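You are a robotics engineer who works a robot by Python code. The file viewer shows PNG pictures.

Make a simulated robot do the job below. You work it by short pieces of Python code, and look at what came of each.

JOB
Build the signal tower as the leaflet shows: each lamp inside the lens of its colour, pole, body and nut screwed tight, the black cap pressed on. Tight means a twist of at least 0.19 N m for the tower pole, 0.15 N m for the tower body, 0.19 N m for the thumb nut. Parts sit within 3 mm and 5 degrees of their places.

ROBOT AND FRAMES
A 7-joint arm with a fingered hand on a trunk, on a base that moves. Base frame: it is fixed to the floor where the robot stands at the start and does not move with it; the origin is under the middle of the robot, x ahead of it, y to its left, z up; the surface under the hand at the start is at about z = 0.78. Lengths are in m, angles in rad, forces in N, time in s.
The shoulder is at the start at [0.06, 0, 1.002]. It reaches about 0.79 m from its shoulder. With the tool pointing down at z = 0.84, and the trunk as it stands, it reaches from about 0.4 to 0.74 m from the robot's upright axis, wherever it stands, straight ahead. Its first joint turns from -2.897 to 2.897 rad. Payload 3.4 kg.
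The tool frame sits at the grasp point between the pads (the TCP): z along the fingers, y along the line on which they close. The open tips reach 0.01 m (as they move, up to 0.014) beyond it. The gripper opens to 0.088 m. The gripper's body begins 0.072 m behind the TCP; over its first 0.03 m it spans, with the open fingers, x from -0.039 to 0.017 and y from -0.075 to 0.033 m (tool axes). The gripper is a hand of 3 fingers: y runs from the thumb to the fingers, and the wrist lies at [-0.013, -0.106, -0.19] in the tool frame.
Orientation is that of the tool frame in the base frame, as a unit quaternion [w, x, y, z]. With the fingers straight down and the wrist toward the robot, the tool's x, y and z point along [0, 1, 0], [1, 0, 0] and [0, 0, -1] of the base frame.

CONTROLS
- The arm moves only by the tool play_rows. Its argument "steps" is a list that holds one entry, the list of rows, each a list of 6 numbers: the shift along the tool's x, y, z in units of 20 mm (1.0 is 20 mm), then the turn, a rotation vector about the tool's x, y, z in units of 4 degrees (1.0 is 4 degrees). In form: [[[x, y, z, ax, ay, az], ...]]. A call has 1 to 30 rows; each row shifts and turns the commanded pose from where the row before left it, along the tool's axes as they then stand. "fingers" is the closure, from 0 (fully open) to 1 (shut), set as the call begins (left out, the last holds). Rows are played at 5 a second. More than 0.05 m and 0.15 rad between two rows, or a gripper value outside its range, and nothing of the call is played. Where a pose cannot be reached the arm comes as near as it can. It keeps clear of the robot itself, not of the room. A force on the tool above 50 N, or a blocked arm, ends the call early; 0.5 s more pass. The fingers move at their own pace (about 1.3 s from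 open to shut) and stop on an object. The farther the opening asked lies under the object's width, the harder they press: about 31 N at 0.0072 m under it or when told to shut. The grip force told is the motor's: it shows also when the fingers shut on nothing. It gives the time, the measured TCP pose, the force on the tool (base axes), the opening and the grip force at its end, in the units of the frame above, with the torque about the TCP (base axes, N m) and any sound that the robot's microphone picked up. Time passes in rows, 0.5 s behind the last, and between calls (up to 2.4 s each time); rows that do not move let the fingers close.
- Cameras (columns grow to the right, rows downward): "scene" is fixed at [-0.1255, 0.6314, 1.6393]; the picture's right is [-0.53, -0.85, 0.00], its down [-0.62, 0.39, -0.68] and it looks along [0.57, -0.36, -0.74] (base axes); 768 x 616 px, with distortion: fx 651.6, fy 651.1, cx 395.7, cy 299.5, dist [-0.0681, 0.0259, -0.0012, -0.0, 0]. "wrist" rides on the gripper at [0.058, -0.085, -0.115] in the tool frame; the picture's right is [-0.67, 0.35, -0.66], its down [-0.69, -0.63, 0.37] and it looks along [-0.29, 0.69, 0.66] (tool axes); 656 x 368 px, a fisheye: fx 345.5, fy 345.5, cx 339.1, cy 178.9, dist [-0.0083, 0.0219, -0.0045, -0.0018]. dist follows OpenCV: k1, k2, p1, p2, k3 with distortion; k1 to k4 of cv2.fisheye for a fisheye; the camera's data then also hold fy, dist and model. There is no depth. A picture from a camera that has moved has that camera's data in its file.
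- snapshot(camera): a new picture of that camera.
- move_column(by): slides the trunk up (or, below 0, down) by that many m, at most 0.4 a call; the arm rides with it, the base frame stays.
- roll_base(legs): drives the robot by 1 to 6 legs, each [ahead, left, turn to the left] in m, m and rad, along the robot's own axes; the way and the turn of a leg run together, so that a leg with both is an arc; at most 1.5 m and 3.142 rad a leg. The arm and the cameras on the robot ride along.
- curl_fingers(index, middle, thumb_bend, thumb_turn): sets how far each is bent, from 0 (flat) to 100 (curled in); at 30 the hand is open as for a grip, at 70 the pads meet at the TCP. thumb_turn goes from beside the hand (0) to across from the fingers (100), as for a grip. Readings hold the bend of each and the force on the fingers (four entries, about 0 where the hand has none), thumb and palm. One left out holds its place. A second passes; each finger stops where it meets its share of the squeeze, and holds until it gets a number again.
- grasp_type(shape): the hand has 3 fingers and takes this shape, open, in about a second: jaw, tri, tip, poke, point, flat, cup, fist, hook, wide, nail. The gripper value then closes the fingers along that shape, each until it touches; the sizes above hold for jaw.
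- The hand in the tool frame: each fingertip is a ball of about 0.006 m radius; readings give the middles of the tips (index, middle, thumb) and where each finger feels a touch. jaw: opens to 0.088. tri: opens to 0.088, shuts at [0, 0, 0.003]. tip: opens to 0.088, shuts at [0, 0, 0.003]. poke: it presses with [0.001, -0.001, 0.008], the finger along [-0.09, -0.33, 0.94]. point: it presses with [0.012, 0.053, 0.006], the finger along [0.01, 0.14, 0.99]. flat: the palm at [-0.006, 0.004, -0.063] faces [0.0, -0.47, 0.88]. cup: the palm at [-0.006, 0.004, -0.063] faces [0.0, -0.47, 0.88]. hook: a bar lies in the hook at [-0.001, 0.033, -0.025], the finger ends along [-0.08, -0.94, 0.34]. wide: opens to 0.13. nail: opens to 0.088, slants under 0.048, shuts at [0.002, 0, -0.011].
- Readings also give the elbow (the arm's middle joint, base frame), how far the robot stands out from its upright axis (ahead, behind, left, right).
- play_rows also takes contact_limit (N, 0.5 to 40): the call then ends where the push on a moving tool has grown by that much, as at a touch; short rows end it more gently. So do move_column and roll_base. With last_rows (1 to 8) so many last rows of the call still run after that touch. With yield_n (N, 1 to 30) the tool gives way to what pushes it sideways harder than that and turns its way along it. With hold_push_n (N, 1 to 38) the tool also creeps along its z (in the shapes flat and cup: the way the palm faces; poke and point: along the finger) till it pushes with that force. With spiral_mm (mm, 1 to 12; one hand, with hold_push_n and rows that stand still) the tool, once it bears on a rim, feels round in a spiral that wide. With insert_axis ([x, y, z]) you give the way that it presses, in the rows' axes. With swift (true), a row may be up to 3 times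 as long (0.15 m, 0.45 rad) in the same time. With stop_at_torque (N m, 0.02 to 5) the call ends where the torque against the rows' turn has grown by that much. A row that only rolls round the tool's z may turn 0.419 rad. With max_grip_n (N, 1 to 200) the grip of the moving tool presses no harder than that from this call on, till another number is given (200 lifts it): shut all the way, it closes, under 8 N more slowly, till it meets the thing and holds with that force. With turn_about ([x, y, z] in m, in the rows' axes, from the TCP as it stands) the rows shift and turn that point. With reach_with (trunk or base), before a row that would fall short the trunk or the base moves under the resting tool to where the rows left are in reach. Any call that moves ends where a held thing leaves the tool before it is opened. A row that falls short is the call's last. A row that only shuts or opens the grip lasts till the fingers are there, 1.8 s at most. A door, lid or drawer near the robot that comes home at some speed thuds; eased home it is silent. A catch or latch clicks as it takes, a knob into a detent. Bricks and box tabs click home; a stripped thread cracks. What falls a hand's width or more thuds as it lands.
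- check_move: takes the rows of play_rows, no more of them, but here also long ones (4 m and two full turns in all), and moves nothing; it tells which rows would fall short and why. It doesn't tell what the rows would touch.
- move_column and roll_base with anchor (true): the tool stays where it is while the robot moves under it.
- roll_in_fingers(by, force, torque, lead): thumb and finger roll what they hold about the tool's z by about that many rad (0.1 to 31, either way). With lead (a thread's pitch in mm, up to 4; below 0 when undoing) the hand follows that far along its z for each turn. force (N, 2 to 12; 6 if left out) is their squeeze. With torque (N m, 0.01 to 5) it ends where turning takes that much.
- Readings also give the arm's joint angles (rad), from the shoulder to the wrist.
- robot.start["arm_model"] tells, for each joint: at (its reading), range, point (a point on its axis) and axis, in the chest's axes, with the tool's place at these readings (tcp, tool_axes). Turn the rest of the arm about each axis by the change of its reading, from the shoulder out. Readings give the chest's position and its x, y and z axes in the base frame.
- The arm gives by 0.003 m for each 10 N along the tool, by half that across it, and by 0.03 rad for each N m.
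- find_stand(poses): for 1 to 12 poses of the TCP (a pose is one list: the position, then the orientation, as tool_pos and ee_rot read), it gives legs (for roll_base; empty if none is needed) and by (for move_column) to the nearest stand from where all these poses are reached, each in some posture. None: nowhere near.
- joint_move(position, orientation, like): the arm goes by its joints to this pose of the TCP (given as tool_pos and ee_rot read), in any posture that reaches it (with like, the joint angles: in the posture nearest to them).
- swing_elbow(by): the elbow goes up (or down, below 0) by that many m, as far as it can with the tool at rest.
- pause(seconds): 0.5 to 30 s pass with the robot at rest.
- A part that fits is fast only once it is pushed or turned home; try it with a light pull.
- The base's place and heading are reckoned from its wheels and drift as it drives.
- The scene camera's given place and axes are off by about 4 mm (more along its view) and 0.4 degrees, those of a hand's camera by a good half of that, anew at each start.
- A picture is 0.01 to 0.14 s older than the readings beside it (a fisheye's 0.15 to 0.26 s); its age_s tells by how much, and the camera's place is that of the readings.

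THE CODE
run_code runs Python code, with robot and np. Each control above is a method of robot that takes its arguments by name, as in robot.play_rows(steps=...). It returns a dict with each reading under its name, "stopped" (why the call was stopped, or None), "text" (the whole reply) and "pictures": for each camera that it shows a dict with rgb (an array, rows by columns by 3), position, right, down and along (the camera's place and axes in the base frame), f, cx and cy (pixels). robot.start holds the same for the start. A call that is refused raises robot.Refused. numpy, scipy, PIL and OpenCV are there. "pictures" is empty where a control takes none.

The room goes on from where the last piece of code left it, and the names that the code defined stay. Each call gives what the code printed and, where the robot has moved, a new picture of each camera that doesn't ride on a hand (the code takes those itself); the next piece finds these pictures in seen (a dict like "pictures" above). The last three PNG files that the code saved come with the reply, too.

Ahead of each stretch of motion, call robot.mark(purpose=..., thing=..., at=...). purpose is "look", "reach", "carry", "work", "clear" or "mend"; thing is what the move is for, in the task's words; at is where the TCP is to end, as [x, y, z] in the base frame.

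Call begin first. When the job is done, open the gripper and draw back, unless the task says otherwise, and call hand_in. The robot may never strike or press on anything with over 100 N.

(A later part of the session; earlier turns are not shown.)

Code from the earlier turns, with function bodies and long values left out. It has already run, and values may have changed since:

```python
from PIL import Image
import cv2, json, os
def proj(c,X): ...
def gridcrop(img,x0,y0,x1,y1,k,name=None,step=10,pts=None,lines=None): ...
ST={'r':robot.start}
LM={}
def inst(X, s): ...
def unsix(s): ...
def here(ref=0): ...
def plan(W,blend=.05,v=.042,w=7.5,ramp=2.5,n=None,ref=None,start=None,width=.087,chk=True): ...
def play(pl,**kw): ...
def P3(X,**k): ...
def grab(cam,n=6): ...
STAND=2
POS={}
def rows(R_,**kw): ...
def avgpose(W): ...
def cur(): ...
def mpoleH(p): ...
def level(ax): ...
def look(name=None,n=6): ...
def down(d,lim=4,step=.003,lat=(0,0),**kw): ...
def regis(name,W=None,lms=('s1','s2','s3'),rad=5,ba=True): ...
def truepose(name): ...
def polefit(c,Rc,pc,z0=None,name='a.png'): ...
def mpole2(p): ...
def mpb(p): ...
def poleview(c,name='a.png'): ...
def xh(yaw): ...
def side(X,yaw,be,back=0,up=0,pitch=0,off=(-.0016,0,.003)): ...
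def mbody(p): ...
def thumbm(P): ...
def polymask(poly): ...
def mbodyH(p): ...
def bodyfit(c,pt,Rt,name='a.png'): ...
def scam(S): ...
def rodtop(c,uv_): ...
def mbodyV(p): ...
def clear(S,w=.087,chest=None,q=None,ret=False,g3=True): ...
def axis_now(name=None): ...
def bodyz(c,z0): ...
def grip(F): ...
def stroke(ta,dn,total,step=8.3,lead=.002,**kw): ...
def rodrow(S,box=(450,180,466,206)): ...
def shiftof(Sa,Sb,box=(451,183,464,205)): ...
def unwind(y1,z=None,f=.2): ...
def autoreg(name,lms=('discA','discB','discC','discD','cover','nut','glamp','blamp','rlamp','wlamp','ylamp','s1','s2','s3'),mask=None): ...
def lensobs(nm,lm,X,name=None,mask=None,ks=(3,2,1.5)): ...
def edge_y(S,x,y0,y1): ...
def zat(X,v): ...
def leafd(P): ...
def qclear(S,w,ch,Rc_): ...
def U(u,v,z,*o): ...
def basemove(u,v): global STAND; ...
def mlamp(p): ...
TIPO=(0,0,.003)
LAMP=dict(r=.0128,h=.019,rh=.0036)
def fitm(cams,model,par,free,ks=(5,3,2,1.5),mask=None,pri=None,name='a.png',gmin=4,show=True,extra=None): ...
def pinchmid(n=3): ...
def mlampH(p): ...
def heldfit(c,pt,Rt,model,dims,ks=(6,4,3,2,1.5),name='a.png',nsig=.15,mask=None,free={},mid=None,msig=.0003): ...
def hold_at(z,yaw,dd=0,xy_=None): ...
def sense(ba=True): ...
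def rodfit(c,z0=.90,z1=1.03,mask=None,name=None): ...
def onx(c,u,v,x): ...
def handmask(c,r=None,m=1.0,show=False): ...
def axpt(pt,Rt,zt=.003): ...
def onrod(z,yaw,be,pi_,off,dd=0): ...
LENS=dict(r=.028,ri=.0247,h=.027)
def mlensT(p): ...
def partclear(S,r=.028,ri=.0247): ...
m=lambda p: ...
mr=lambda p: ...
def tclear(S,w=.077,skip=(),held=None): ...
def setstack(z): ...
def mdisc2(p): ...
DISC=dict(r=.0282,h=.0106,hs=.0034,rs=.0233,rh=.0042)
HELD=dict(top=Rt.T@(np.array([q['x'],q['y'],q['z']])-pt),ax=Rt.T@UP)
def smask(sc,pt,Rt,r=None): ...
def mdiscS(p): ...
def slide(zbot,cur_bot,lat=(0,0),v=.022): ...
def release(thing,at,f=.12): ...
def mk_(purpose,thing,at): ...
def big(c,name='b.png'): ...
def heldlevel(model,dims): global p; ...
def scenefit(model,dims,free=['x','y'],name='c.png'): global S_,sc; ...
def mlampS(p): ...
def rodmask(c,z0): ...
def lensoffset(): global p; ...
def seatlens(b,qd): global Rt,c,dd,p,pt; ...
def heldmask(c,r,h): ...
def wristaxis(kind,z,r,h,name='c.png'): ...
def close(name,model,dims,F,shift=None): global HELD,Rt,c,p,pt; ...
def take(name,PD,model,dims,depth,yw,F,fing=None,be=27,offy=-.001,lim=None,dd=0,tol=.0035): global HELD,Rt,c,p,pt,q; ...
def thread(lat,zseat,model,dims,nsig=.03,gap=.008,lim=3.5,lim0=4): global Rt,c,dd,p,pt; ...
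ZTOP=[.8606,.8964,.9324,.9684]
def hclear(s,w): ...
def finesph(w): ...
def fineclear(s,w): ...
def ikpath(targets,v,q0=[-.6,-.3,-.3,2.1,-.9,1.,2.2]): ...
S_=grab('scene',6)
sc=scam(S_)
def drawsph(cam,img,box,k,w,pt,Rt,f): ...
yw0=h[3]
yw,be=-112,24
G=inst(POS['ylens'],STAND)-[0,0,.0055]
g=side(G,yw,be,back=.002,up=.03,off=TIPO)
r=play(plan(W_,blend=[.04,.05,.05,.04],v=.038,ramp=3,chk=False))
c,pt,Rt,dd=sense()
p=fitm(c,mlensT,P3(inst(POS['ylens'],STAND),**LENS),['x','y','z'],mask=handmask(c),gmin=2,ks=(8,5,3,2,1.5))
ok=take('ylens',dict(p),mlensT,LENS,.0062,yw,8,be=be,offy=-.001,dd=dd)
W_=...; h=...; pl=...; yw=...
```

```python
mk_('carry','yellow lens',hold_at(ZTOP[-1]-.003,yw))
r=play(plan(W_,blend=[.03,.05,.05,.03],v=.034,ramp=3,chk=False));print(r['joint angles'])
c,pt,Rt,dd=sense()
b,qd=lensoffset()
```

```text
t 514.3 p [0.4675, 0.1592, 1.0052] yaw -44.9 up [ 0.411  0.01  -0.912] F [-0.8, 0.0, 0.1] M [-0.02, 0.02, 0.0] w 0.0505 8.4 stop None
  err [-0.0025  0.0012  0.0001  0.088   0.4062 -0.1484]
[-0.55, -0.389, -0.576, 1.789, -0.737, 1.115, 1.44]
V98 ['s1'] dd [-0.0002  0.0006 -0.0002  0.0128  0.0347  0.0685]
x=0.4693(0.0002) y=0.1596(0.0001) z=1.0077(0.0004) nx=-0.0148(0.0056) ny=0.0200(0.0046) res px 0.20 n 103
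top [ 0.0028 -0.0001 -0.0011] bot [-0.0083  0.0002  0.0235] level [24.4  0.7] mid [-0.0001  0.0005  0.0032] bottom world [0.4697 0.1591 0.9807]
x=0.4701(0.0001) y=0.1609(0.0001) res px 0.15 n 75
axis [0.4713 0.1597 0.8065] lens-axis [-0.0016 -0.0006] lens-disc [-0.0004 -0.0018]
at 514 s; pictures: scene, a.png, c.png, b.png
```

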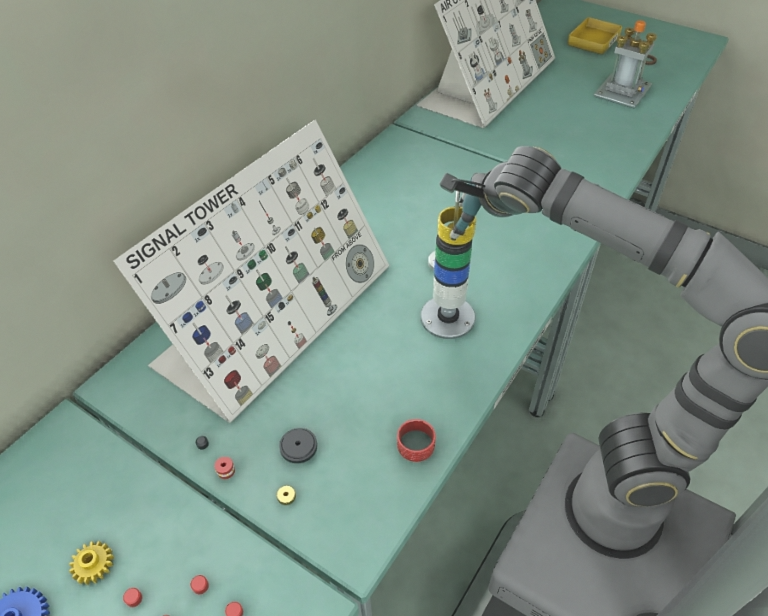

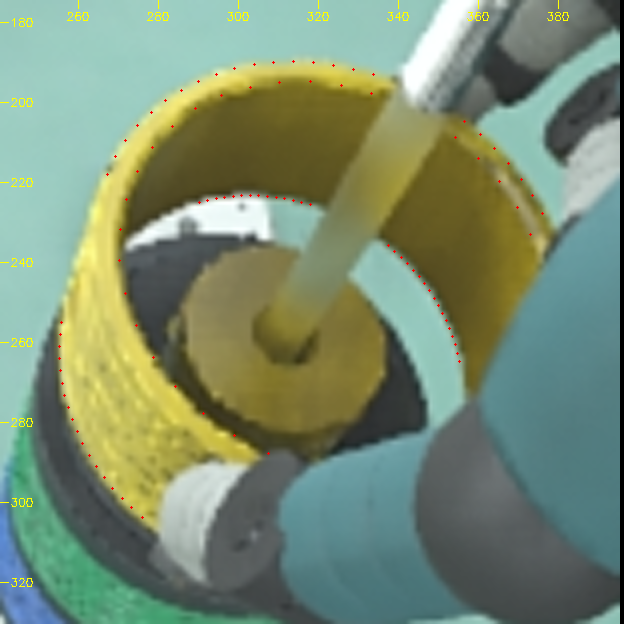

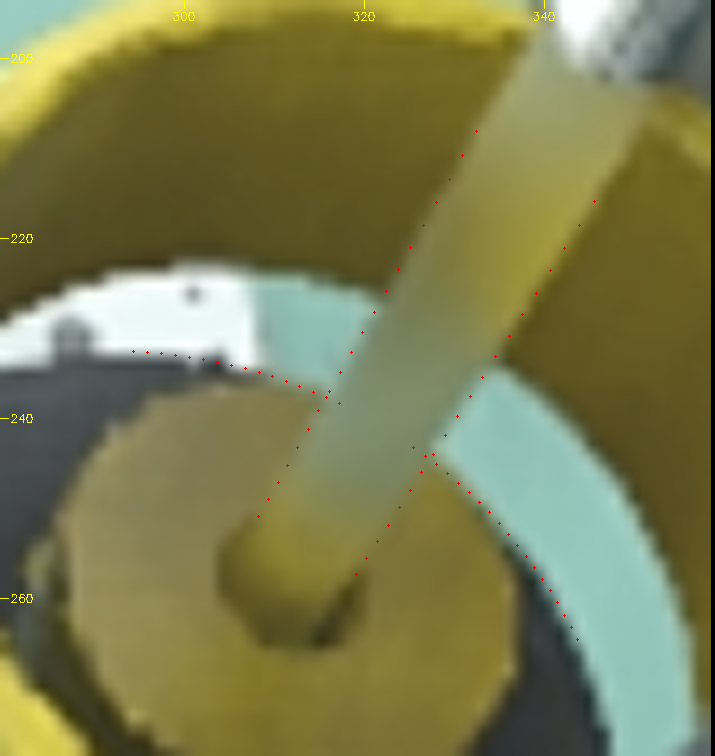

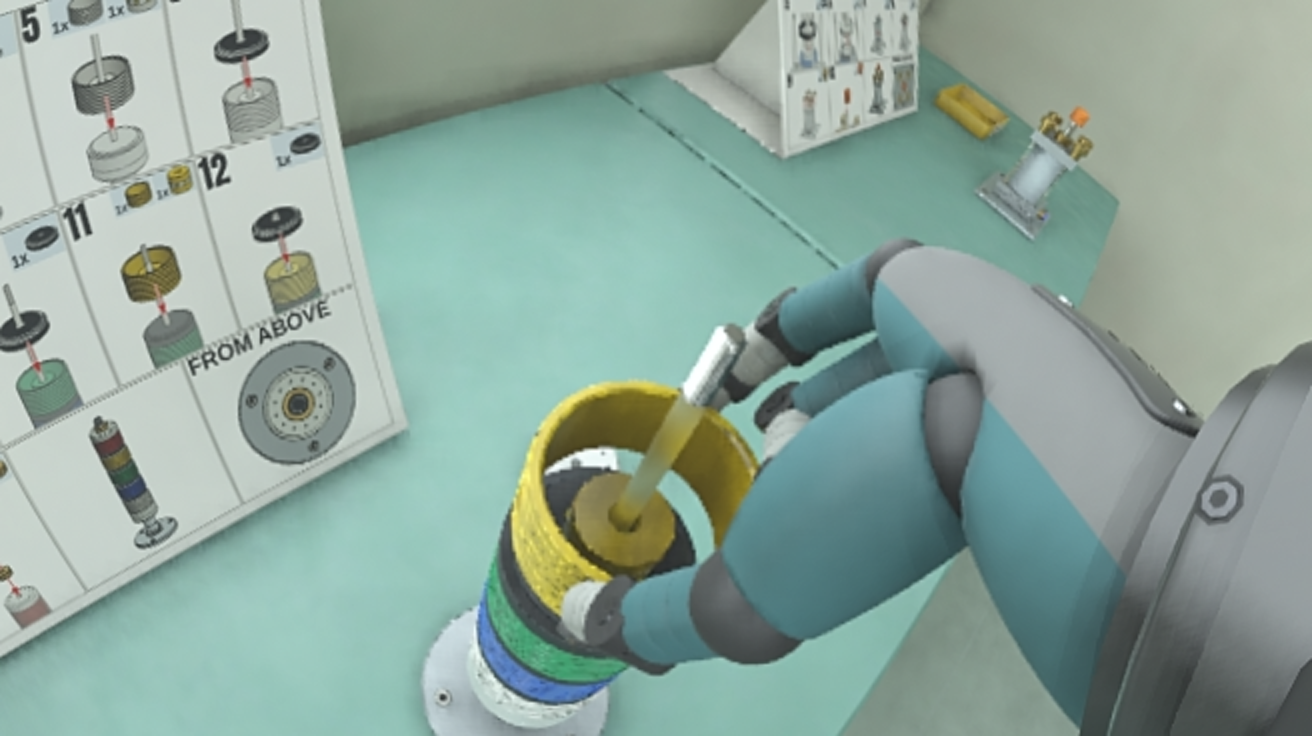

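```python
seatlens(b,qd+[.0003,-.0003])
setstack(.993);h=here(0);yw0=h[3]
for nm,yw in(('discC',-10),('discC',-18)):
    G=inst(LM[nm],STAND);G[2]=.7875
    g=side(G,yw,27,back=.006,up=.028,off=TIPO)
    W_=[h+np.r_[-.075*xh(yw0)+[-.01,0.005,.025],0,0,0],np.r_[.35,.18,1.0,yw0,27,0],np.r_[g[:2]+[-.015,-.08],.885,g[3:]],g]
    print(nm,yw);pl=plan(W_+[side(G,yw,27,off=TIPO)],blend=.05,v=.042,width=.077);tclear(pl[0],skip=[nm]);clear(pl[0][2:],.077)
```

```text
t 516.5 p [0.4694, 0.1594, 0.9899] yaw -44.9 up [ 0.411  0.01  -0.912] F [0.0, 0.5, 2.3] M [-0.01, 0.01, 0.02] w 0.05 7.7 stop stopped in row 8: the force on the tool changed by as much as was asked; the commanded pose now lies on the row's line, as far along as the tool got
  err [ 0.001  -0.0007  0.0038 -0.0013  0.0662  0.0466]
sank 0.0155 of 0.0153
V99 ['s1'] dd [ 0.      0.0005 -0.0001  0.0114  0.0409  0.0382]
x=0.4720(0.0001) y=0.1598(0.0001) res px 0.28 n 68
top z 0.9920635696378343 expected 0.9927
discC -10
clear {'leaf': (0.066, 15, 6), 'tower': (0.021, 0, 4), 'stack': (0.008, 0, 6)} ikerr 0.0000 j6 0.51 q [-0.54  0.15  0.03  2.03 -1.03  0.51  2.15]
16 rows; every row is in reach
fingertips at the last pose, as now bent (base frame): [[0.411, 0.493, 0.788], [0.373, 0.469, 0.83], [0.349, 0.504, 0.788]]
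parts {'nut': (0.025, 15, 9)}
clear {'leaf': (0.066, 13, 6), 'tower': (0.061, 0, 6), 'stack': (0.044, 0, 6)} ikerr 0.0000 j6 0.51 q [-0.55  0.15  0.02  2.03 -1.02  0.51  2.15]
discC -18
clear {'leaf': (0.071, 15, 6), 'tower': (0.021, 0, 4), 'stack': (0.008, 0, 6)} ikerr 0.0000 j6 0.65 q [-0.59  0.19  0.03  1.99 -1.03  0.65  2.28]
16 rows; every row is in reach
fingertips at the last pose, as now bent (base frame): [[0.411, 0.489, 0.787], [0.369, 0.471, 0.83], [0.351, 0.509, 0.788]]
parts {'nut': (0.02, 15, 9)}
clear {'leaf': (0.071, 13, 6), 'tower': (0.061, 0, 6), 'stack': (0.044, 0, 6)} ikerr 0.0000 j6 0.65 q [-0.6   0.19  0.02  1.99 -1.03  0.65  2.28]
at 516 s; pictures: scene, a.png, c.png
```

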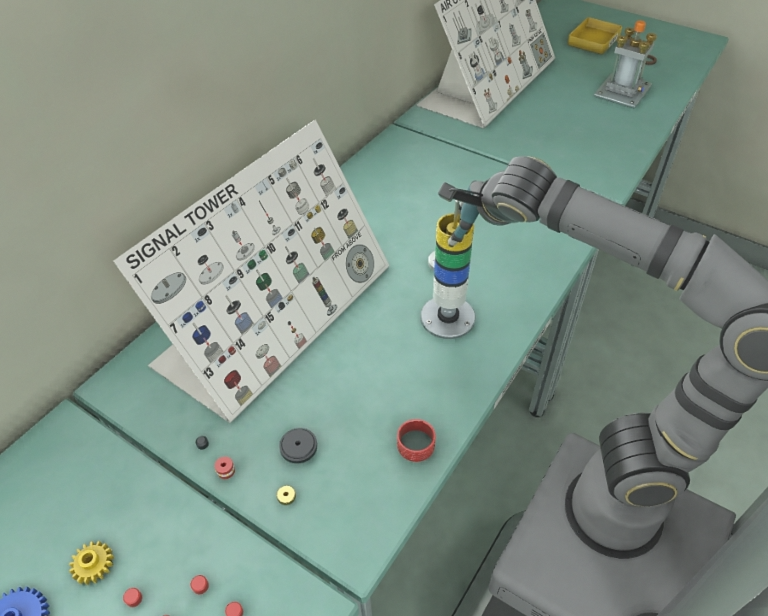

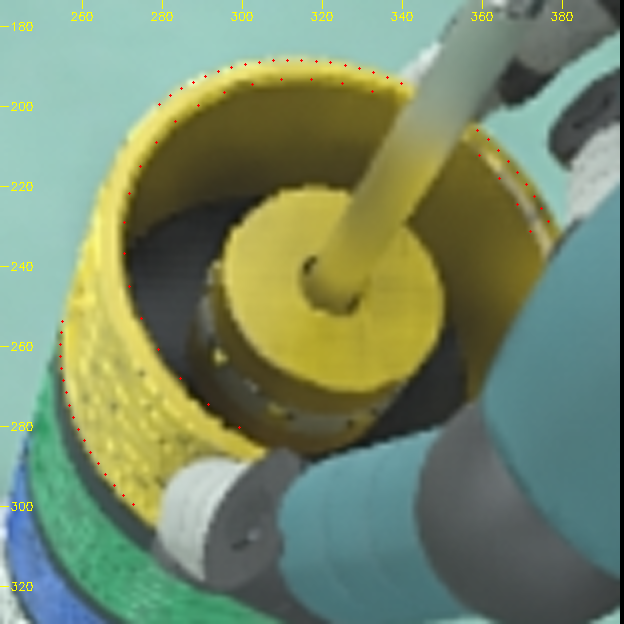

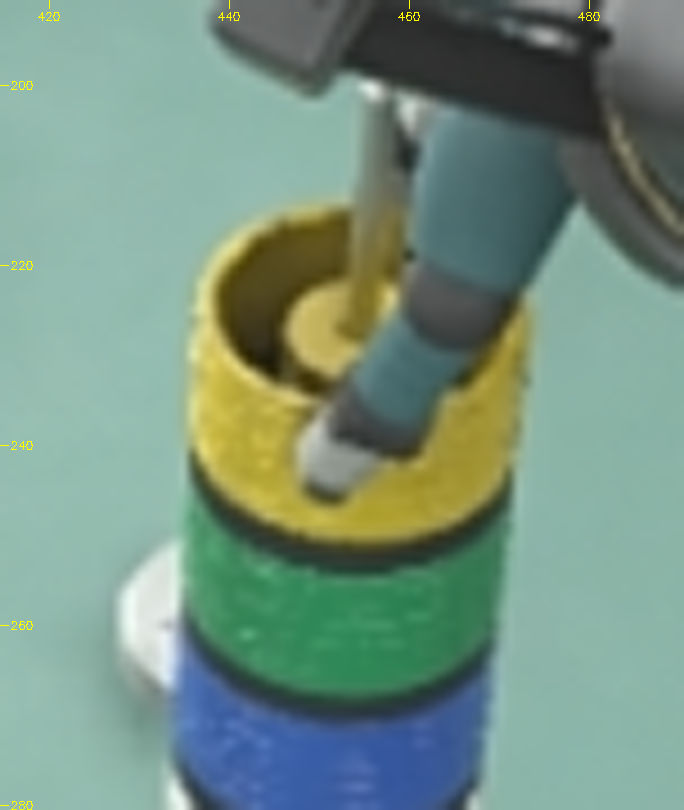

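```python
release('yellow lens',W_[0])
mk_('reach','black disc',side(G,yw,27,off=TIPO))
r=play(plan(W_,blend=.05,v=.042,chk=False));print(r['joint angles'])
ST['tol']=5;c,pt,Rt,dd=sense();ST['tol']=3
p=fitm(c,mdisc2,P3(inst(LM[nm],STAND),**DISC),['x','y','z'],mask=handmask(c),gmin=1.5,ks=(7,5,3,2,1.5));print(inst(LM[nm],STAND))
big(c)
```

```text
t 518.0 p [0.4697, 0.1597, 0.9894] yaw -45.1 up [ 0.407  0.01  -0.914] F [0.1, 0.6, 0.3] M [0.0, 0.0, 0.02] w 0.0772 0.0 stop None
t 522.2 p [0.3761, 0.4907, 0.8184] yaw -17.9 up [ 0.454  0.001 -0.891] F [0.1, 0.3, 1.5] M [0.02, 0.0, 0.02] w 0.0772 0.0 stop None
  err [-0.0012  0.001   0.0002  0.0777  0.0056 -0.0488]
[-0.991, 0.127, -0.393, 1.976, -0.876, 0.658, 2.128]
V100 ['rlamp'] dd [-0.      0.0001  0.      0.0031  0.003   0.0021]
x=0.3802(0.0002) y=0.4970(0.0001) z=0.7935(0.0004) res px 0.13 n 142
[0.3795 0.4967 0.7936]
at 522 s; pictures: scene, a.png, b.png
```

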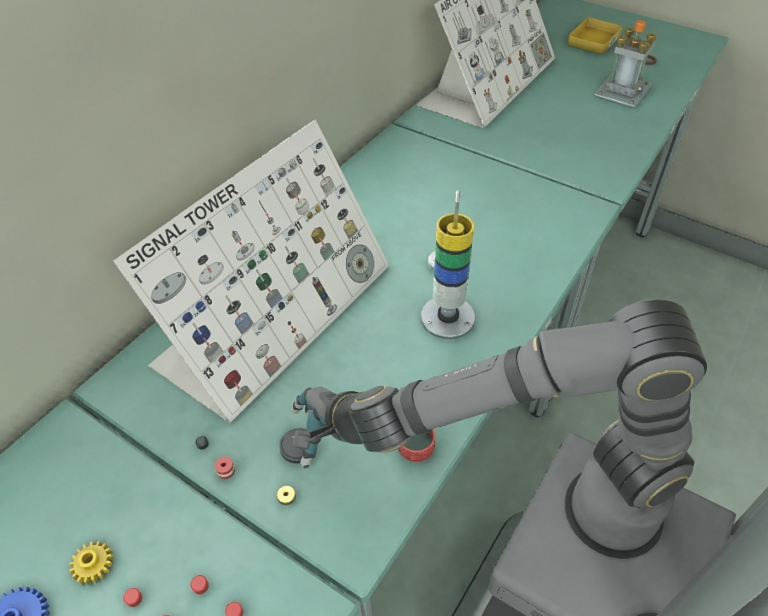

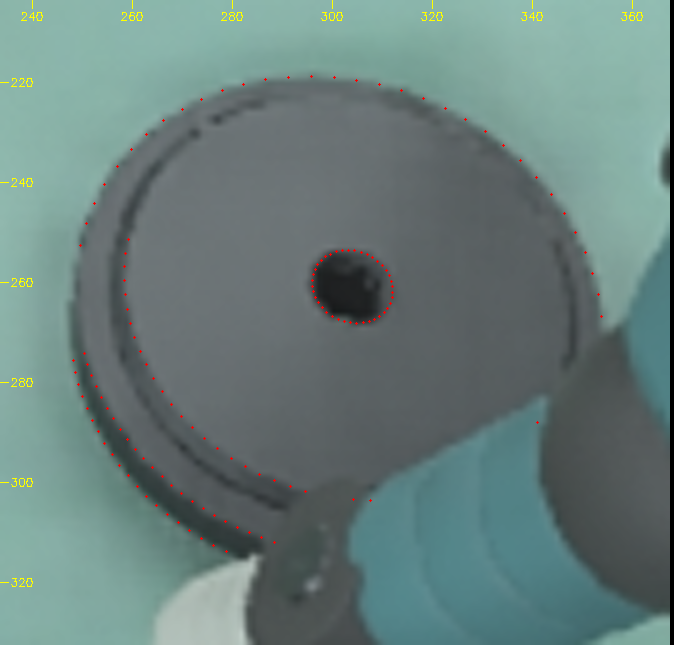

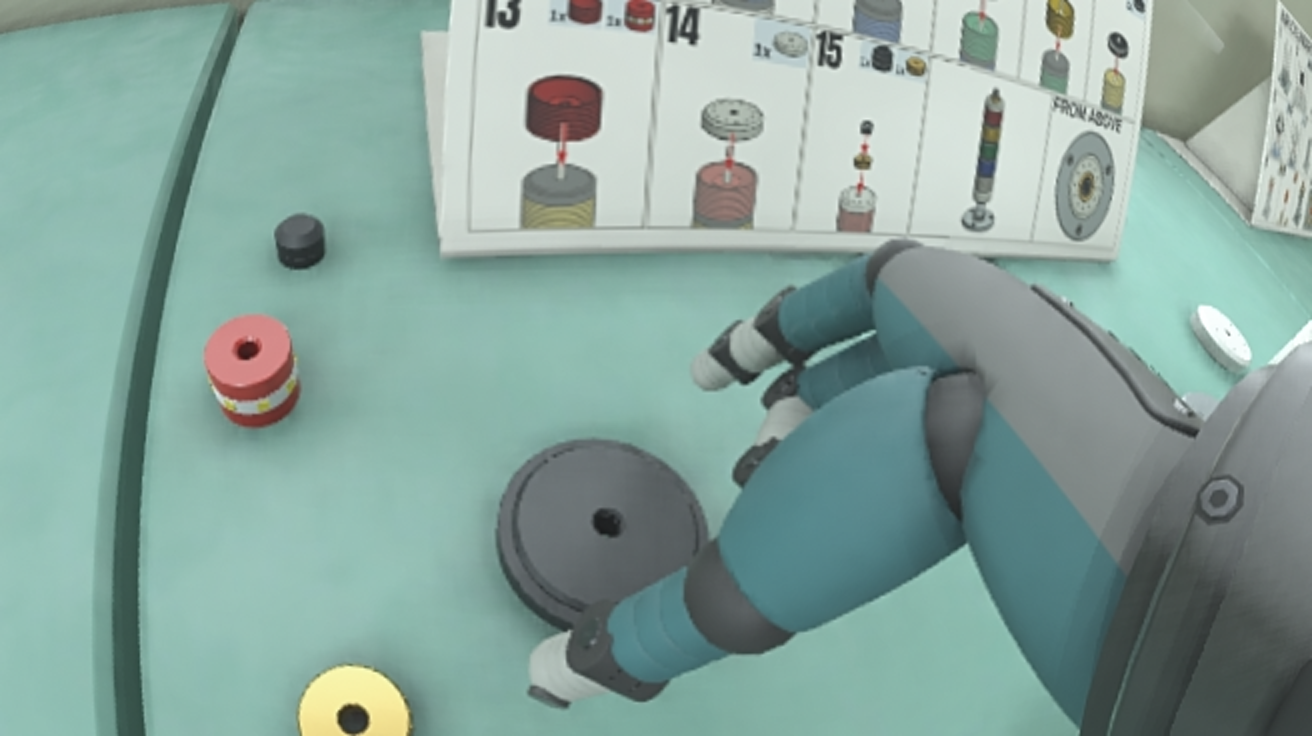

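```python
ok=take(nm,dict(p),mdisc2,DISC,.0052,yw,12,offy=-.002,lim=2.5,dd=dd)
if ok:
    heldlevel(mdisc2,DISC)
    yw=-22
    a=hold_at(1.068,yw);h=here(0)
    W_=[h+[0.0,-.003,.06,0,0,0],np.r_[a[:2]+(h[:2]-a[:2])*.35,a[2]+.014,a[3:]],a+[0,0,.02,0,0,0],a]
    pl=plan(W_,blend=[.04,.06,.02],v=.04,ramp=3,width=.056);partclear(pl[0],.028,.004);tclear(pl[0],.056,held=.028)
```

```text
t 524.1 p [0.381, 0.4962, 0.7911] yaw -17.9 up [ 0.455  0.002 -0.89 ] F [-0.1, 0.9, -0.1] M [0.01, 0.03, -0.01] w 0.0772 0.0 stop None
  err [-0.0006  0.001   0.0002  0.0588  0.0927 -0.1164]
V101 [] dd [-0.  0.  0. -0. -0. -0.]
x=0.3786(0.0001) y=0.4971(0.0001) res px 0.28 n 134
in tool [-0.001  -0.0029  0.0027] lat -0.0014 dz -0.0003
t 525.0 p [0.382, 0.4943, 0.7914] yaw -17.9 up [ 0.455  0.002 -0.89 ] F [0.5, -1.0, 0.6] M [0.03, 0.01, -0.01] w 0.0571 0.1 stop None
t 525.9 p [0.382, 0.4943, 0.7914] yaw -17.9 up [ 0.455  0.002 -0.89 ] F [0.8, -0.3, -0.1] M [0.0, 0.02, 0.02] w 0.052 12.1 stop None
   [[0.0009, 0.0295, 0.0026], [-0.007, -0.0032, -0.044], [-0.0001, -0.0341, 0.0029]] [10.5, 0.1, 0.0, 0.0, 10.4, 0.0] [[0.0015, 0.0268, 0.0035], None, [0.0009, -0.0305, 0.0034]]
V102 ['rlamp'] dd [ 0.      0.0001  0.0001  0.005   0.0113 -0.0017]
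x=0.3812(0.0002) y=0.4974(0.0001) z=0.7935(0.0003) nx=-0.0058(0.0070) ny=-0.0063(0.0084) res px 0.14 n 132
top [ 0.0036 -0.0019 -0.0008] bot [-0.0012 -0.0019  0.0087] level [26.6  0.1] mid [ 0.0012 -0.0019  0.0034] bottom world [0.3812 0.4975 0.7829]
x=0.3811(0.0002) y=0.4975(0.0001) z=0.7936(0.0003) res px 0.15 n 127
{'top': array([ 0.0037, -0.002 , -0.0009]), 'ax': array([ 0.4552,  0.0025, -0.8904]), 'h': 0.0106, 'bot': array([-0.0012, -0.002 ,  0.0085])}
clear {'leaf': (0.079, 0, 6), 'tower': (0.026, 15, 9), 'stack': (0.064, 15, 9)} ikerr 0.0000 j6 0.63 q [ 0.31 -0.21 -0.15  1.48  0.12  1.1   0.49]
16 rows; every row is in reach
fingertips at the last pose, as now bent (base frame): [[0.499, 0.147, 1.072], [0.458, 0.133, 1.111], [0.44, 0.17, 1.073]]
part-rod clearance 0.0110 at row 14
parts {'nut': (0.034, 0, 9)}
at 526 s; pictures: scene, a.png, b.png
```

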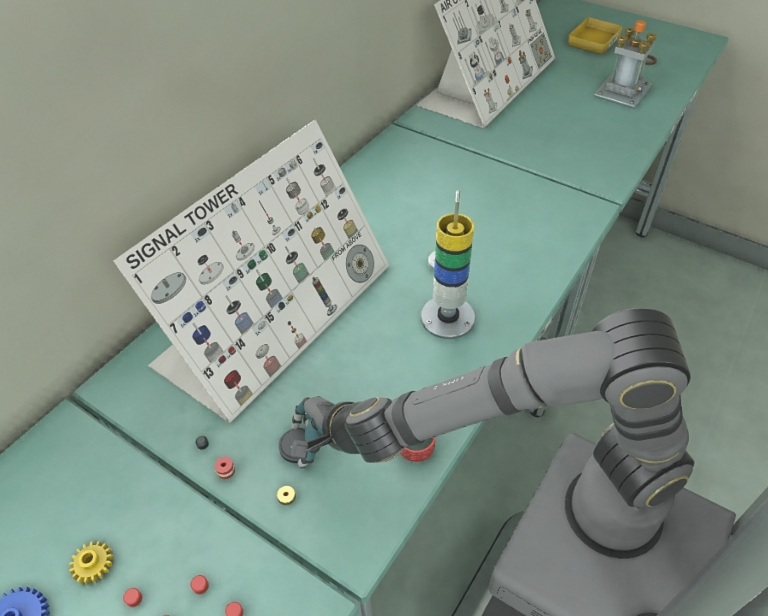

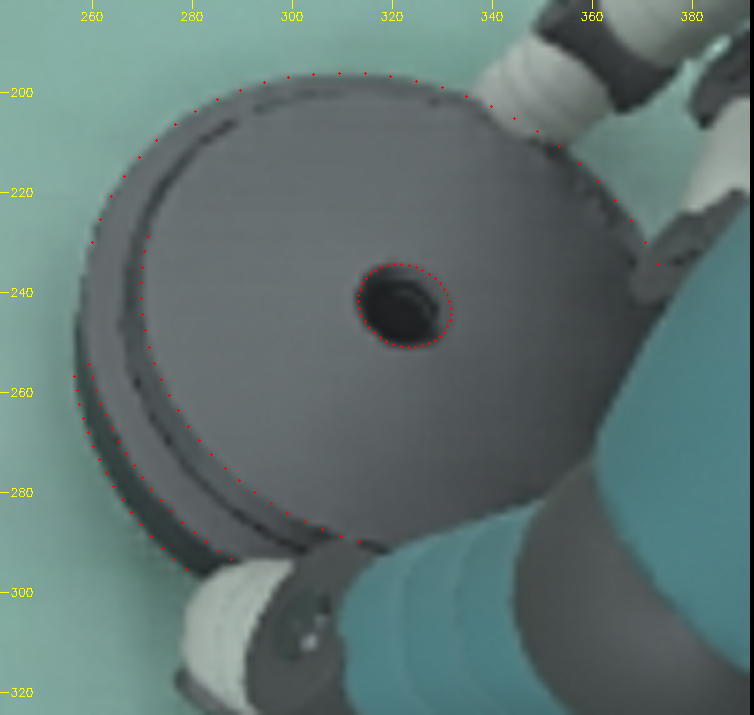

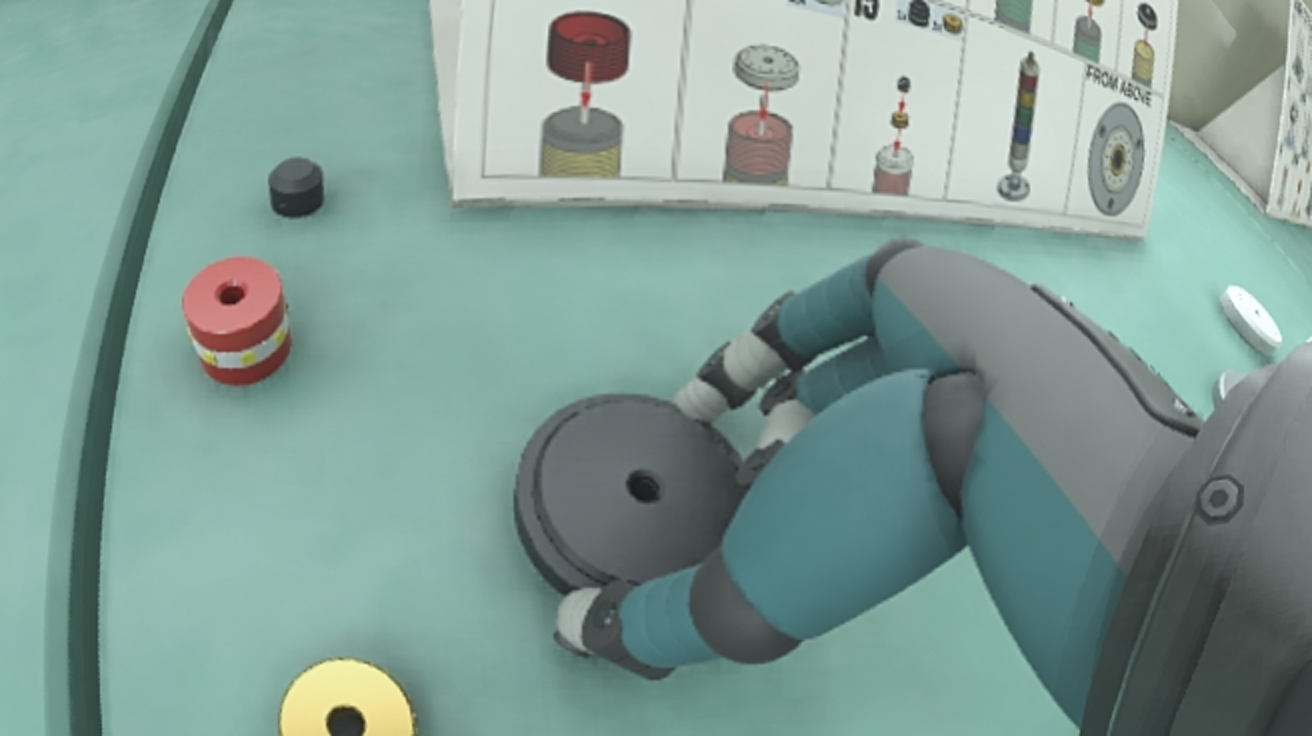

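```python
def scenefit(model,dims,free=['x','y'],name='c.png'):
    global sc,S_
    S_=grab('scene',6);sc=scam(S_);N_=Rt@HELD['ax']
    qs=fitm(sc,model,P3(pt+Rt@HELD['top'],nx=N_[0],ny=N_[1],**dims),free,ks=(3,2,1.5),mask=smask(sc,pt,Rt),gmin=2,name=name)
    n=np.array([.617,.787]);a_=np.array([.787,-.617])
    b=np.array([qs['x'],qs['y'],qs['z']])-N_*dims['h'];X=inst(LM['stud'],STAND);ro=np.r_[n*-.0005,0]
    bw=pt+Rt@HELD['bot'];es=(b-X-ro)[:2];ew=(bw-X)[:2]
    print('offset scene lat %.4f along %.4f | wrist lat %.4f along %.4f'%(es@n,es@a_,ew@n,ew@a_),'z',bw[2].round(4));return es,ew
mk_('carry','black disc',hold_at(.993,yw))
r=play(pl);print(r['joint angles'])
c,pt,Rt,dd=sense()
p=heldfit(c,pt,Rt,mdisc2,dict(DISC),ks=(4,3,2,1.5),nsig=.03)
es,ew=scenefit(mdiscS,DISC,name='b.png');print(es,ew,rodfit(sc,1.0,1.03))
e=wristaxis('lens',.9928,.028,.011)
```

```text
t 530.2 p [0.4719, 0.1552, 1.0758] yaw -22.3 up [ 0.458 -0.002 -0.889] F [0.1, 0.3, -0.6] M [-0.02, -0.02, -0.02] w 0.0487 12.0 stop None
  err [-0.0002 -0.0017 -0.0003 -0.2969  0.1722  0.2613]
[-0.941, -0.508, -0.888, 1.485, -0.586, 1.199, 0.93]
V103 ['s1'] dd [-0.0002 -0.0001 -0.0001 -0.0035 -0.0303  0.0206]
x=0.4709(0.0002) y=0.1581(0.0001) z=1.0773(0.0003) nx=0.0184(0.0069) ny=-0.0024(0.0081) res px 0.18 n 124
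top [ 0.0035 -0.0017 -0.001 ] bot [-0.0014 -0.0019  0.0084] level [27.5 -0.9] mid [ 0.0002 -0.0016  0.0032] bottom world [0.4707 0.1581 1.0667]
x=0.4709(0.0002) y=0.1580(0.0002) res px 0.06 n 114
offset scene lat -0.0016 along 0.0009 | wrist lat -0.0020 along 0.0008 z 1.0667
a=-0.0001(0.0004) b=-0.0006(0.0004) res px 0.13 n 42
[-0.0003 -0.0018] [-0.0006 -0.002 ] [-0.0004 -0.0004 -0.    ]
x=0.4709(0.0002) y=0.1602(0.0002) res px 0.18 n 29
held - tower (wrist) [-0.0002 -0.0021]
at 530 s; pictures: scene, a.png, b.png, c.png
```

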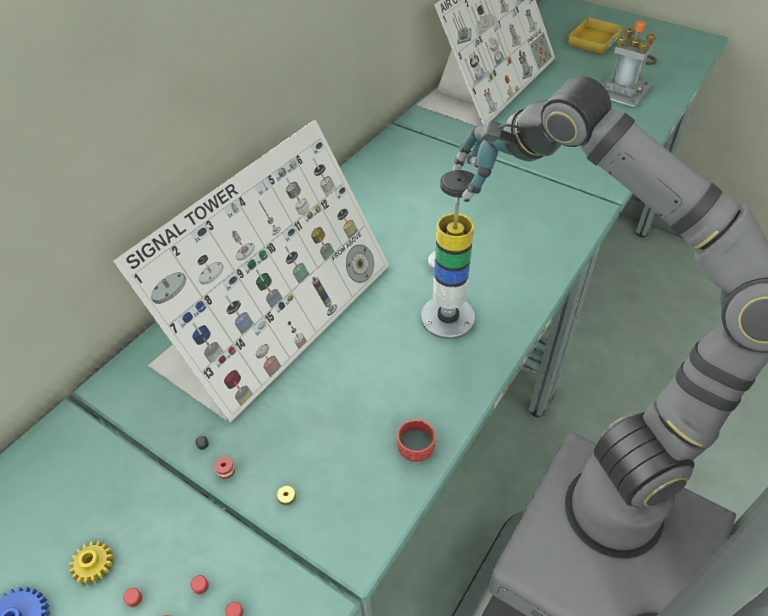

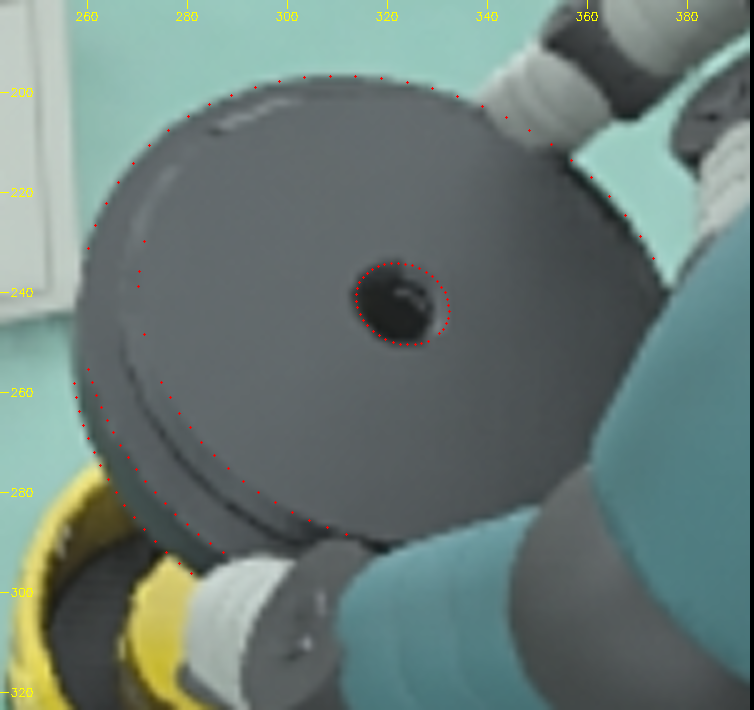

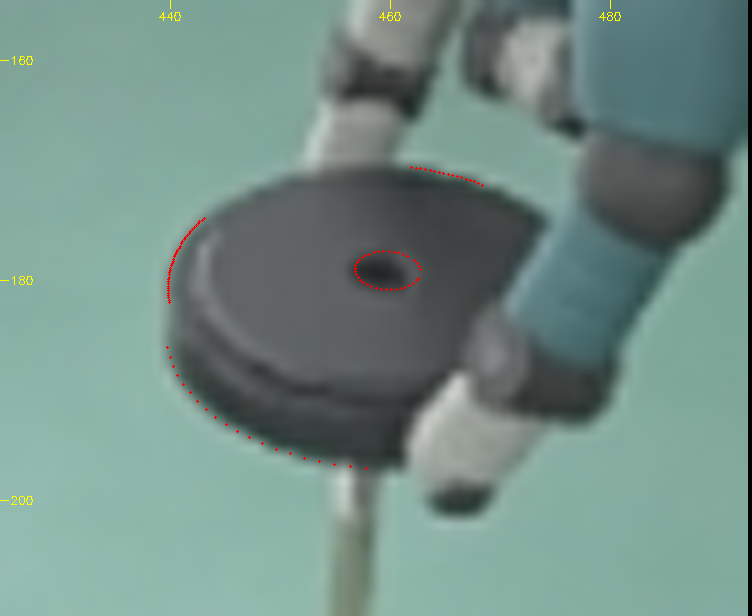

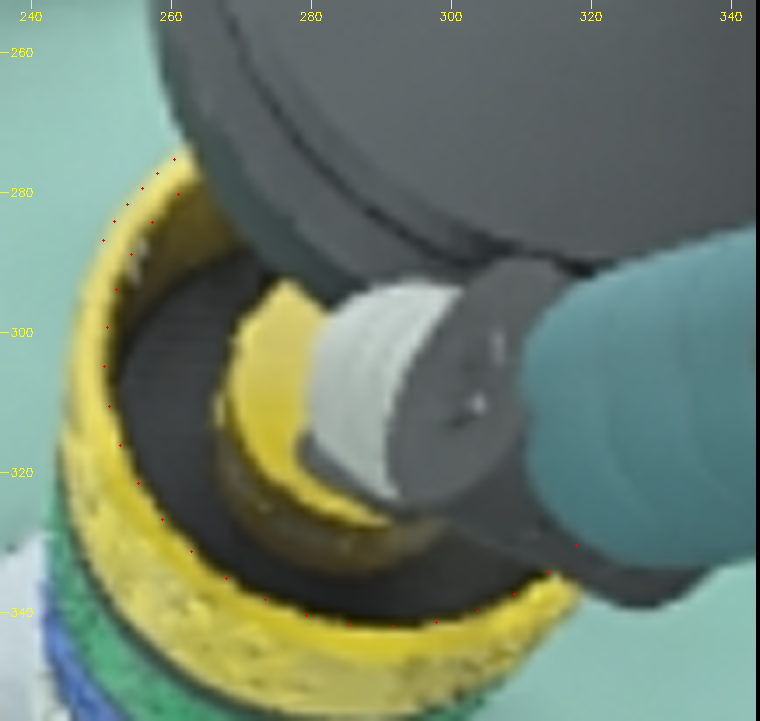

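```python
thread((.0008,.0016),.9935,mdisc2,DISC)
```

```text
t 532.8 p [0.4725, 0.1591, 1.051] yaw -22.3 up [ 0.458 -0.002 -0.889] F [0.9, -0.4, -0.1] M [0.01, 0.01, -0.01] w 0.0487 12.4 stop None
  err [ 0.0005  0.0026 -0.     -0.0737  0.0303  0.0189]
sank 0.023768449428704708
t 534.3 p [0.472, 0.1568, 1.0101] yaw -22.3 up [ 0.458 -0.002 -0.889] F [0.0, -2.0, 0.4] M [0.01, 0.01, 0.01] w 0.0497 12.3 stop None
  err [-0.0005 -0.0023  0.0006  0.      0.      0.    ]
t 536.1 p [0.4711, 0.1571, 1.0018] yaw -22.3 up [ 0.458 -0.002 -0.889] F [-0.3, -1.0, 1.1] M [0.0, -0.07, 0.01] w 0.0501 12.5 stop stopped in row 6: the force on the tool changed by as much as was asked; the commanded pose now lies on the row's line, as far along as the tool got
  err [-0.0009  0.0003  0.0053  0.      0.      0.    ]
bottom by travel 0.9938 seat 0.9935 [-0.829, -0.593, -0.853, 1.799, -0.66, 0.99, 1.018]
V104 ['s1'] dd [-0.0003  0.0003 -0.0001  0.0091  0.0155  0.0501]
x=0.4712(0.0002) y=0.1606(0.0001) z=1.0048(0.0004) nx=-0.0003(0.0083) ny=-0.0025(0.0090) res px 0.21 n 109
top [ 0.0044 -0.0022 -0.0014] bot [-0.0005 -0.0022  0.008 ] level [27.1 -0. ] mid [ 0.0005 -0.002   0.0028] bottom world [0.4712 0.1606 0.9942]
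at 536 s; pictures: scene, a.png, b.png, c.png
```

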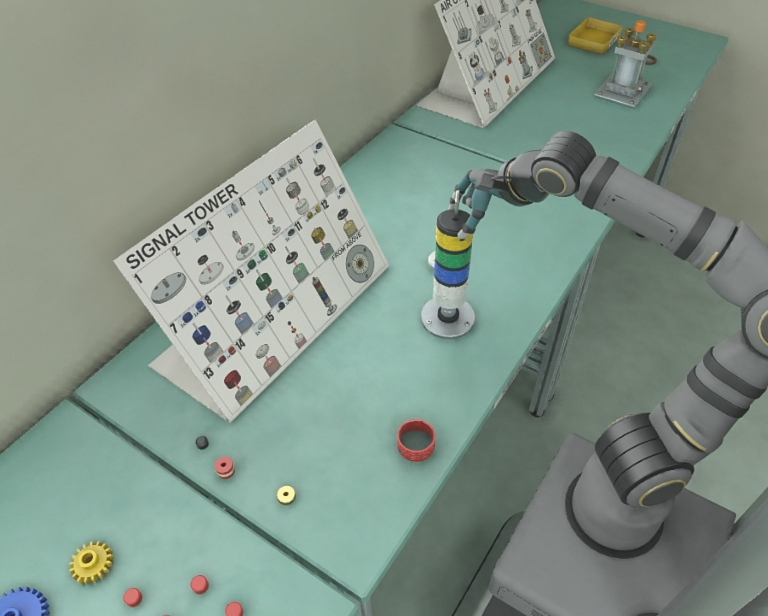

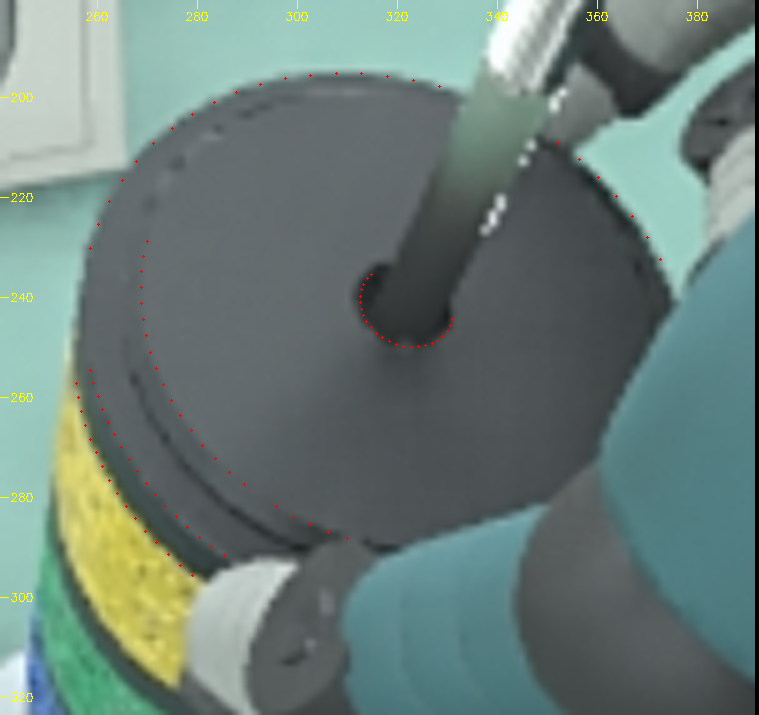

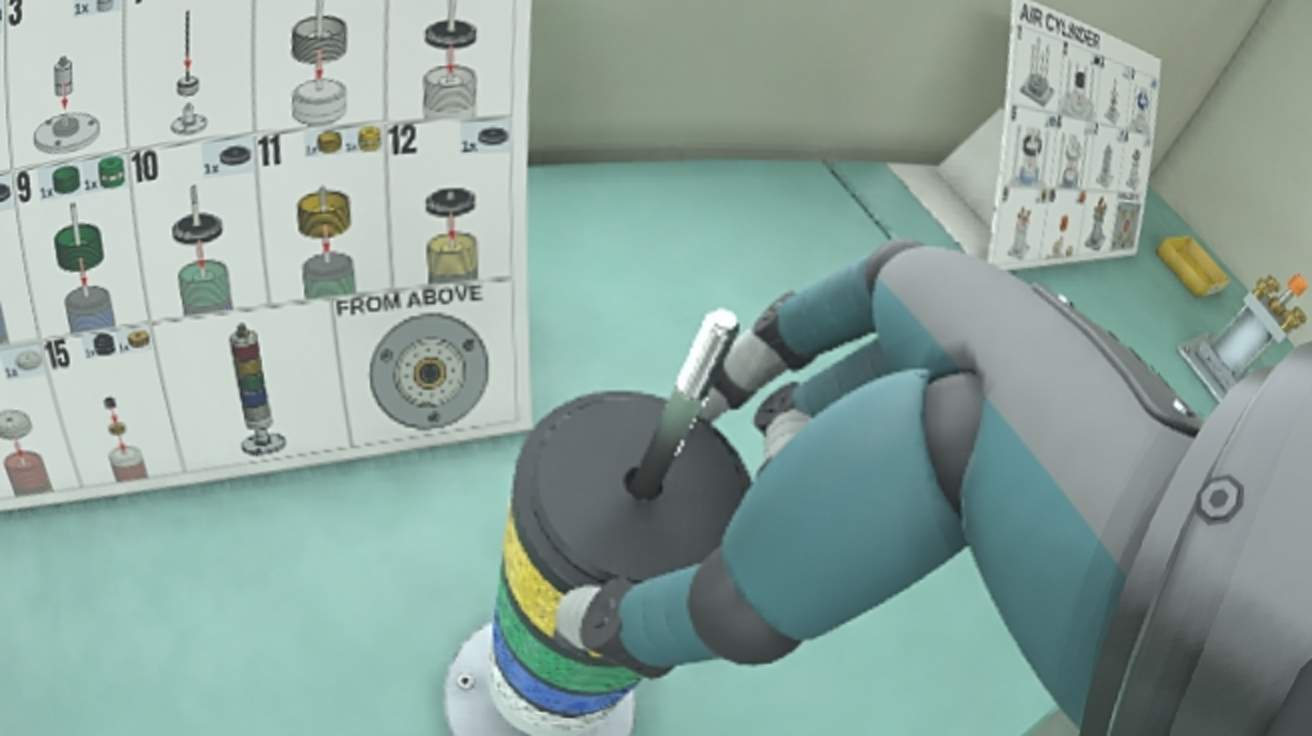

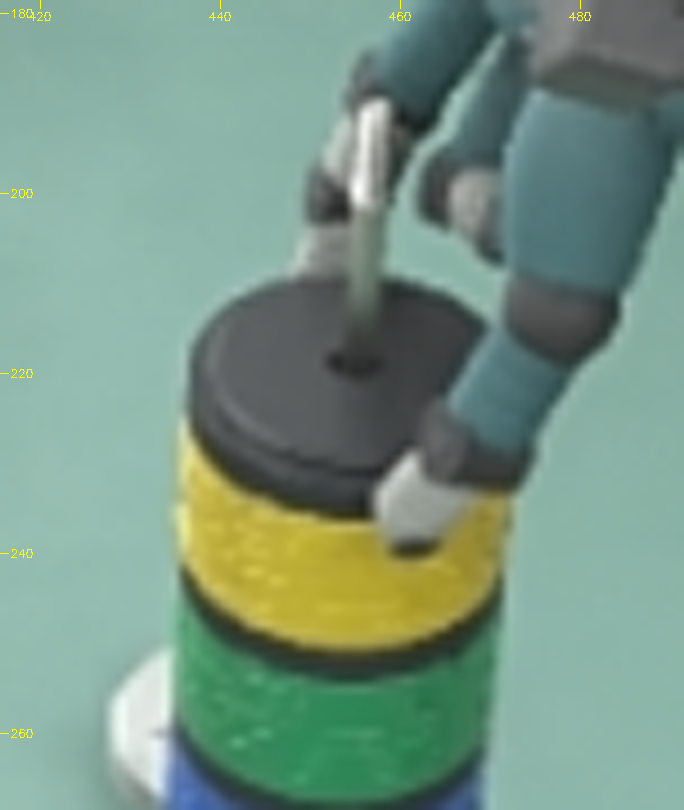

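```python
ZTOP=[.8606,.8964,.9324,.9684,1.0044];setstack(1.0044);h=here(0);yw0=h[3];yw=-28
G=inst(LM['rlamp'],STAND)-[0,0,.0065]
g=side(G,yw,27,back=.006,up=.028,off=TIPO)
W_=[h+np.r_[-.06*xh(yw0)+[-.01,0,.022],-3,0,0],np.r_[.365,.13,1.02,-36,27,0],np.r_[.355,.27,.99,-34,27,0],np.r_[g[:2]+[-.012,-.07],.875,g[3:]],g]
pl=plan(W_+[side(G,yw,27,off=TIPO)],blend=.05,v=.042,width=.077);tclear(pl[0],skip=['rlamp']);clear(pl[0][2:],.077)
release('black disc',W_[0])
mk_('reach','red lamp',side(G,yw,27,off=TIPO))
r=play(plan(W_,blend=.05,v=.042,chk=False));print(r['joint angles'])
c,pt,Rt,dd=sense()
p=fitm(c,mlampH,P3(inst(LM['rlamp'],STAND),**LAMP),['x','y'],mask=handmask(c),gmin=2);print(inst(LM['rlamp'],STAND))
big(c)
```

```text
clear {'leaf': (0.028, 18, 6), 'tower': (0.026, 0, 4), 'stack': (0.011, 0, 6)} ikerr 0.0000 j6 0.98 q [-0.73  0.63  0.01  1.33 -0.86  0.98  2.24]
19 rows; every row is in reach
fingertips at the last pose, as now bent (base frame): [[0.426, 0.59, 0.792], [0.385, 0.578, 0.836], [0.371, 0.619, 0.792]]
parts {'cap': (0.024, 18, 6)}
clear {'leaf': (0.028, 16, 6), 'tower': (0.059, 0, 6), 'stack': (0.039, 3, 6)} ikerr 0.0000 j6 0.98 q [-0.73  0.63  0.    1.33 -0.86  0.98  2.24]
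t 537.7 p [0.4706, 0.1571, 1.0017] yaw -22.3 up [ 0.458 -0.002 -0.889] F [-0.5, 0.1, -0.9] M [-0.01, 0.01, 0.04] w 0.0796 0.0 stop None
t 543.2 p [0.3975, 0.5978, 0.8229] yaw -28.1 up [ 0.456  0.008 -0.89 ] F [-0.5, -0.5, 0.1] M [0.0, -0.02, -0.02] w 0.0797 0.0 stop None
  err [-0.0003 -0.0001 -0.0012 -0.0684  0.1    -0.4862]
[-0.934, 0.585, -0.291, 1.333, -0.658, 0.956, 2.112]
V105 [] dd [-0.  0.  0. -0. -0. -0.]
x=0.4014(0.0001) y=0.6044(0.0001) res px 0.21 n 200
[0.4012 0.6044 0.7999]
at 543 s; pictures: scene, a.png, b.png
```

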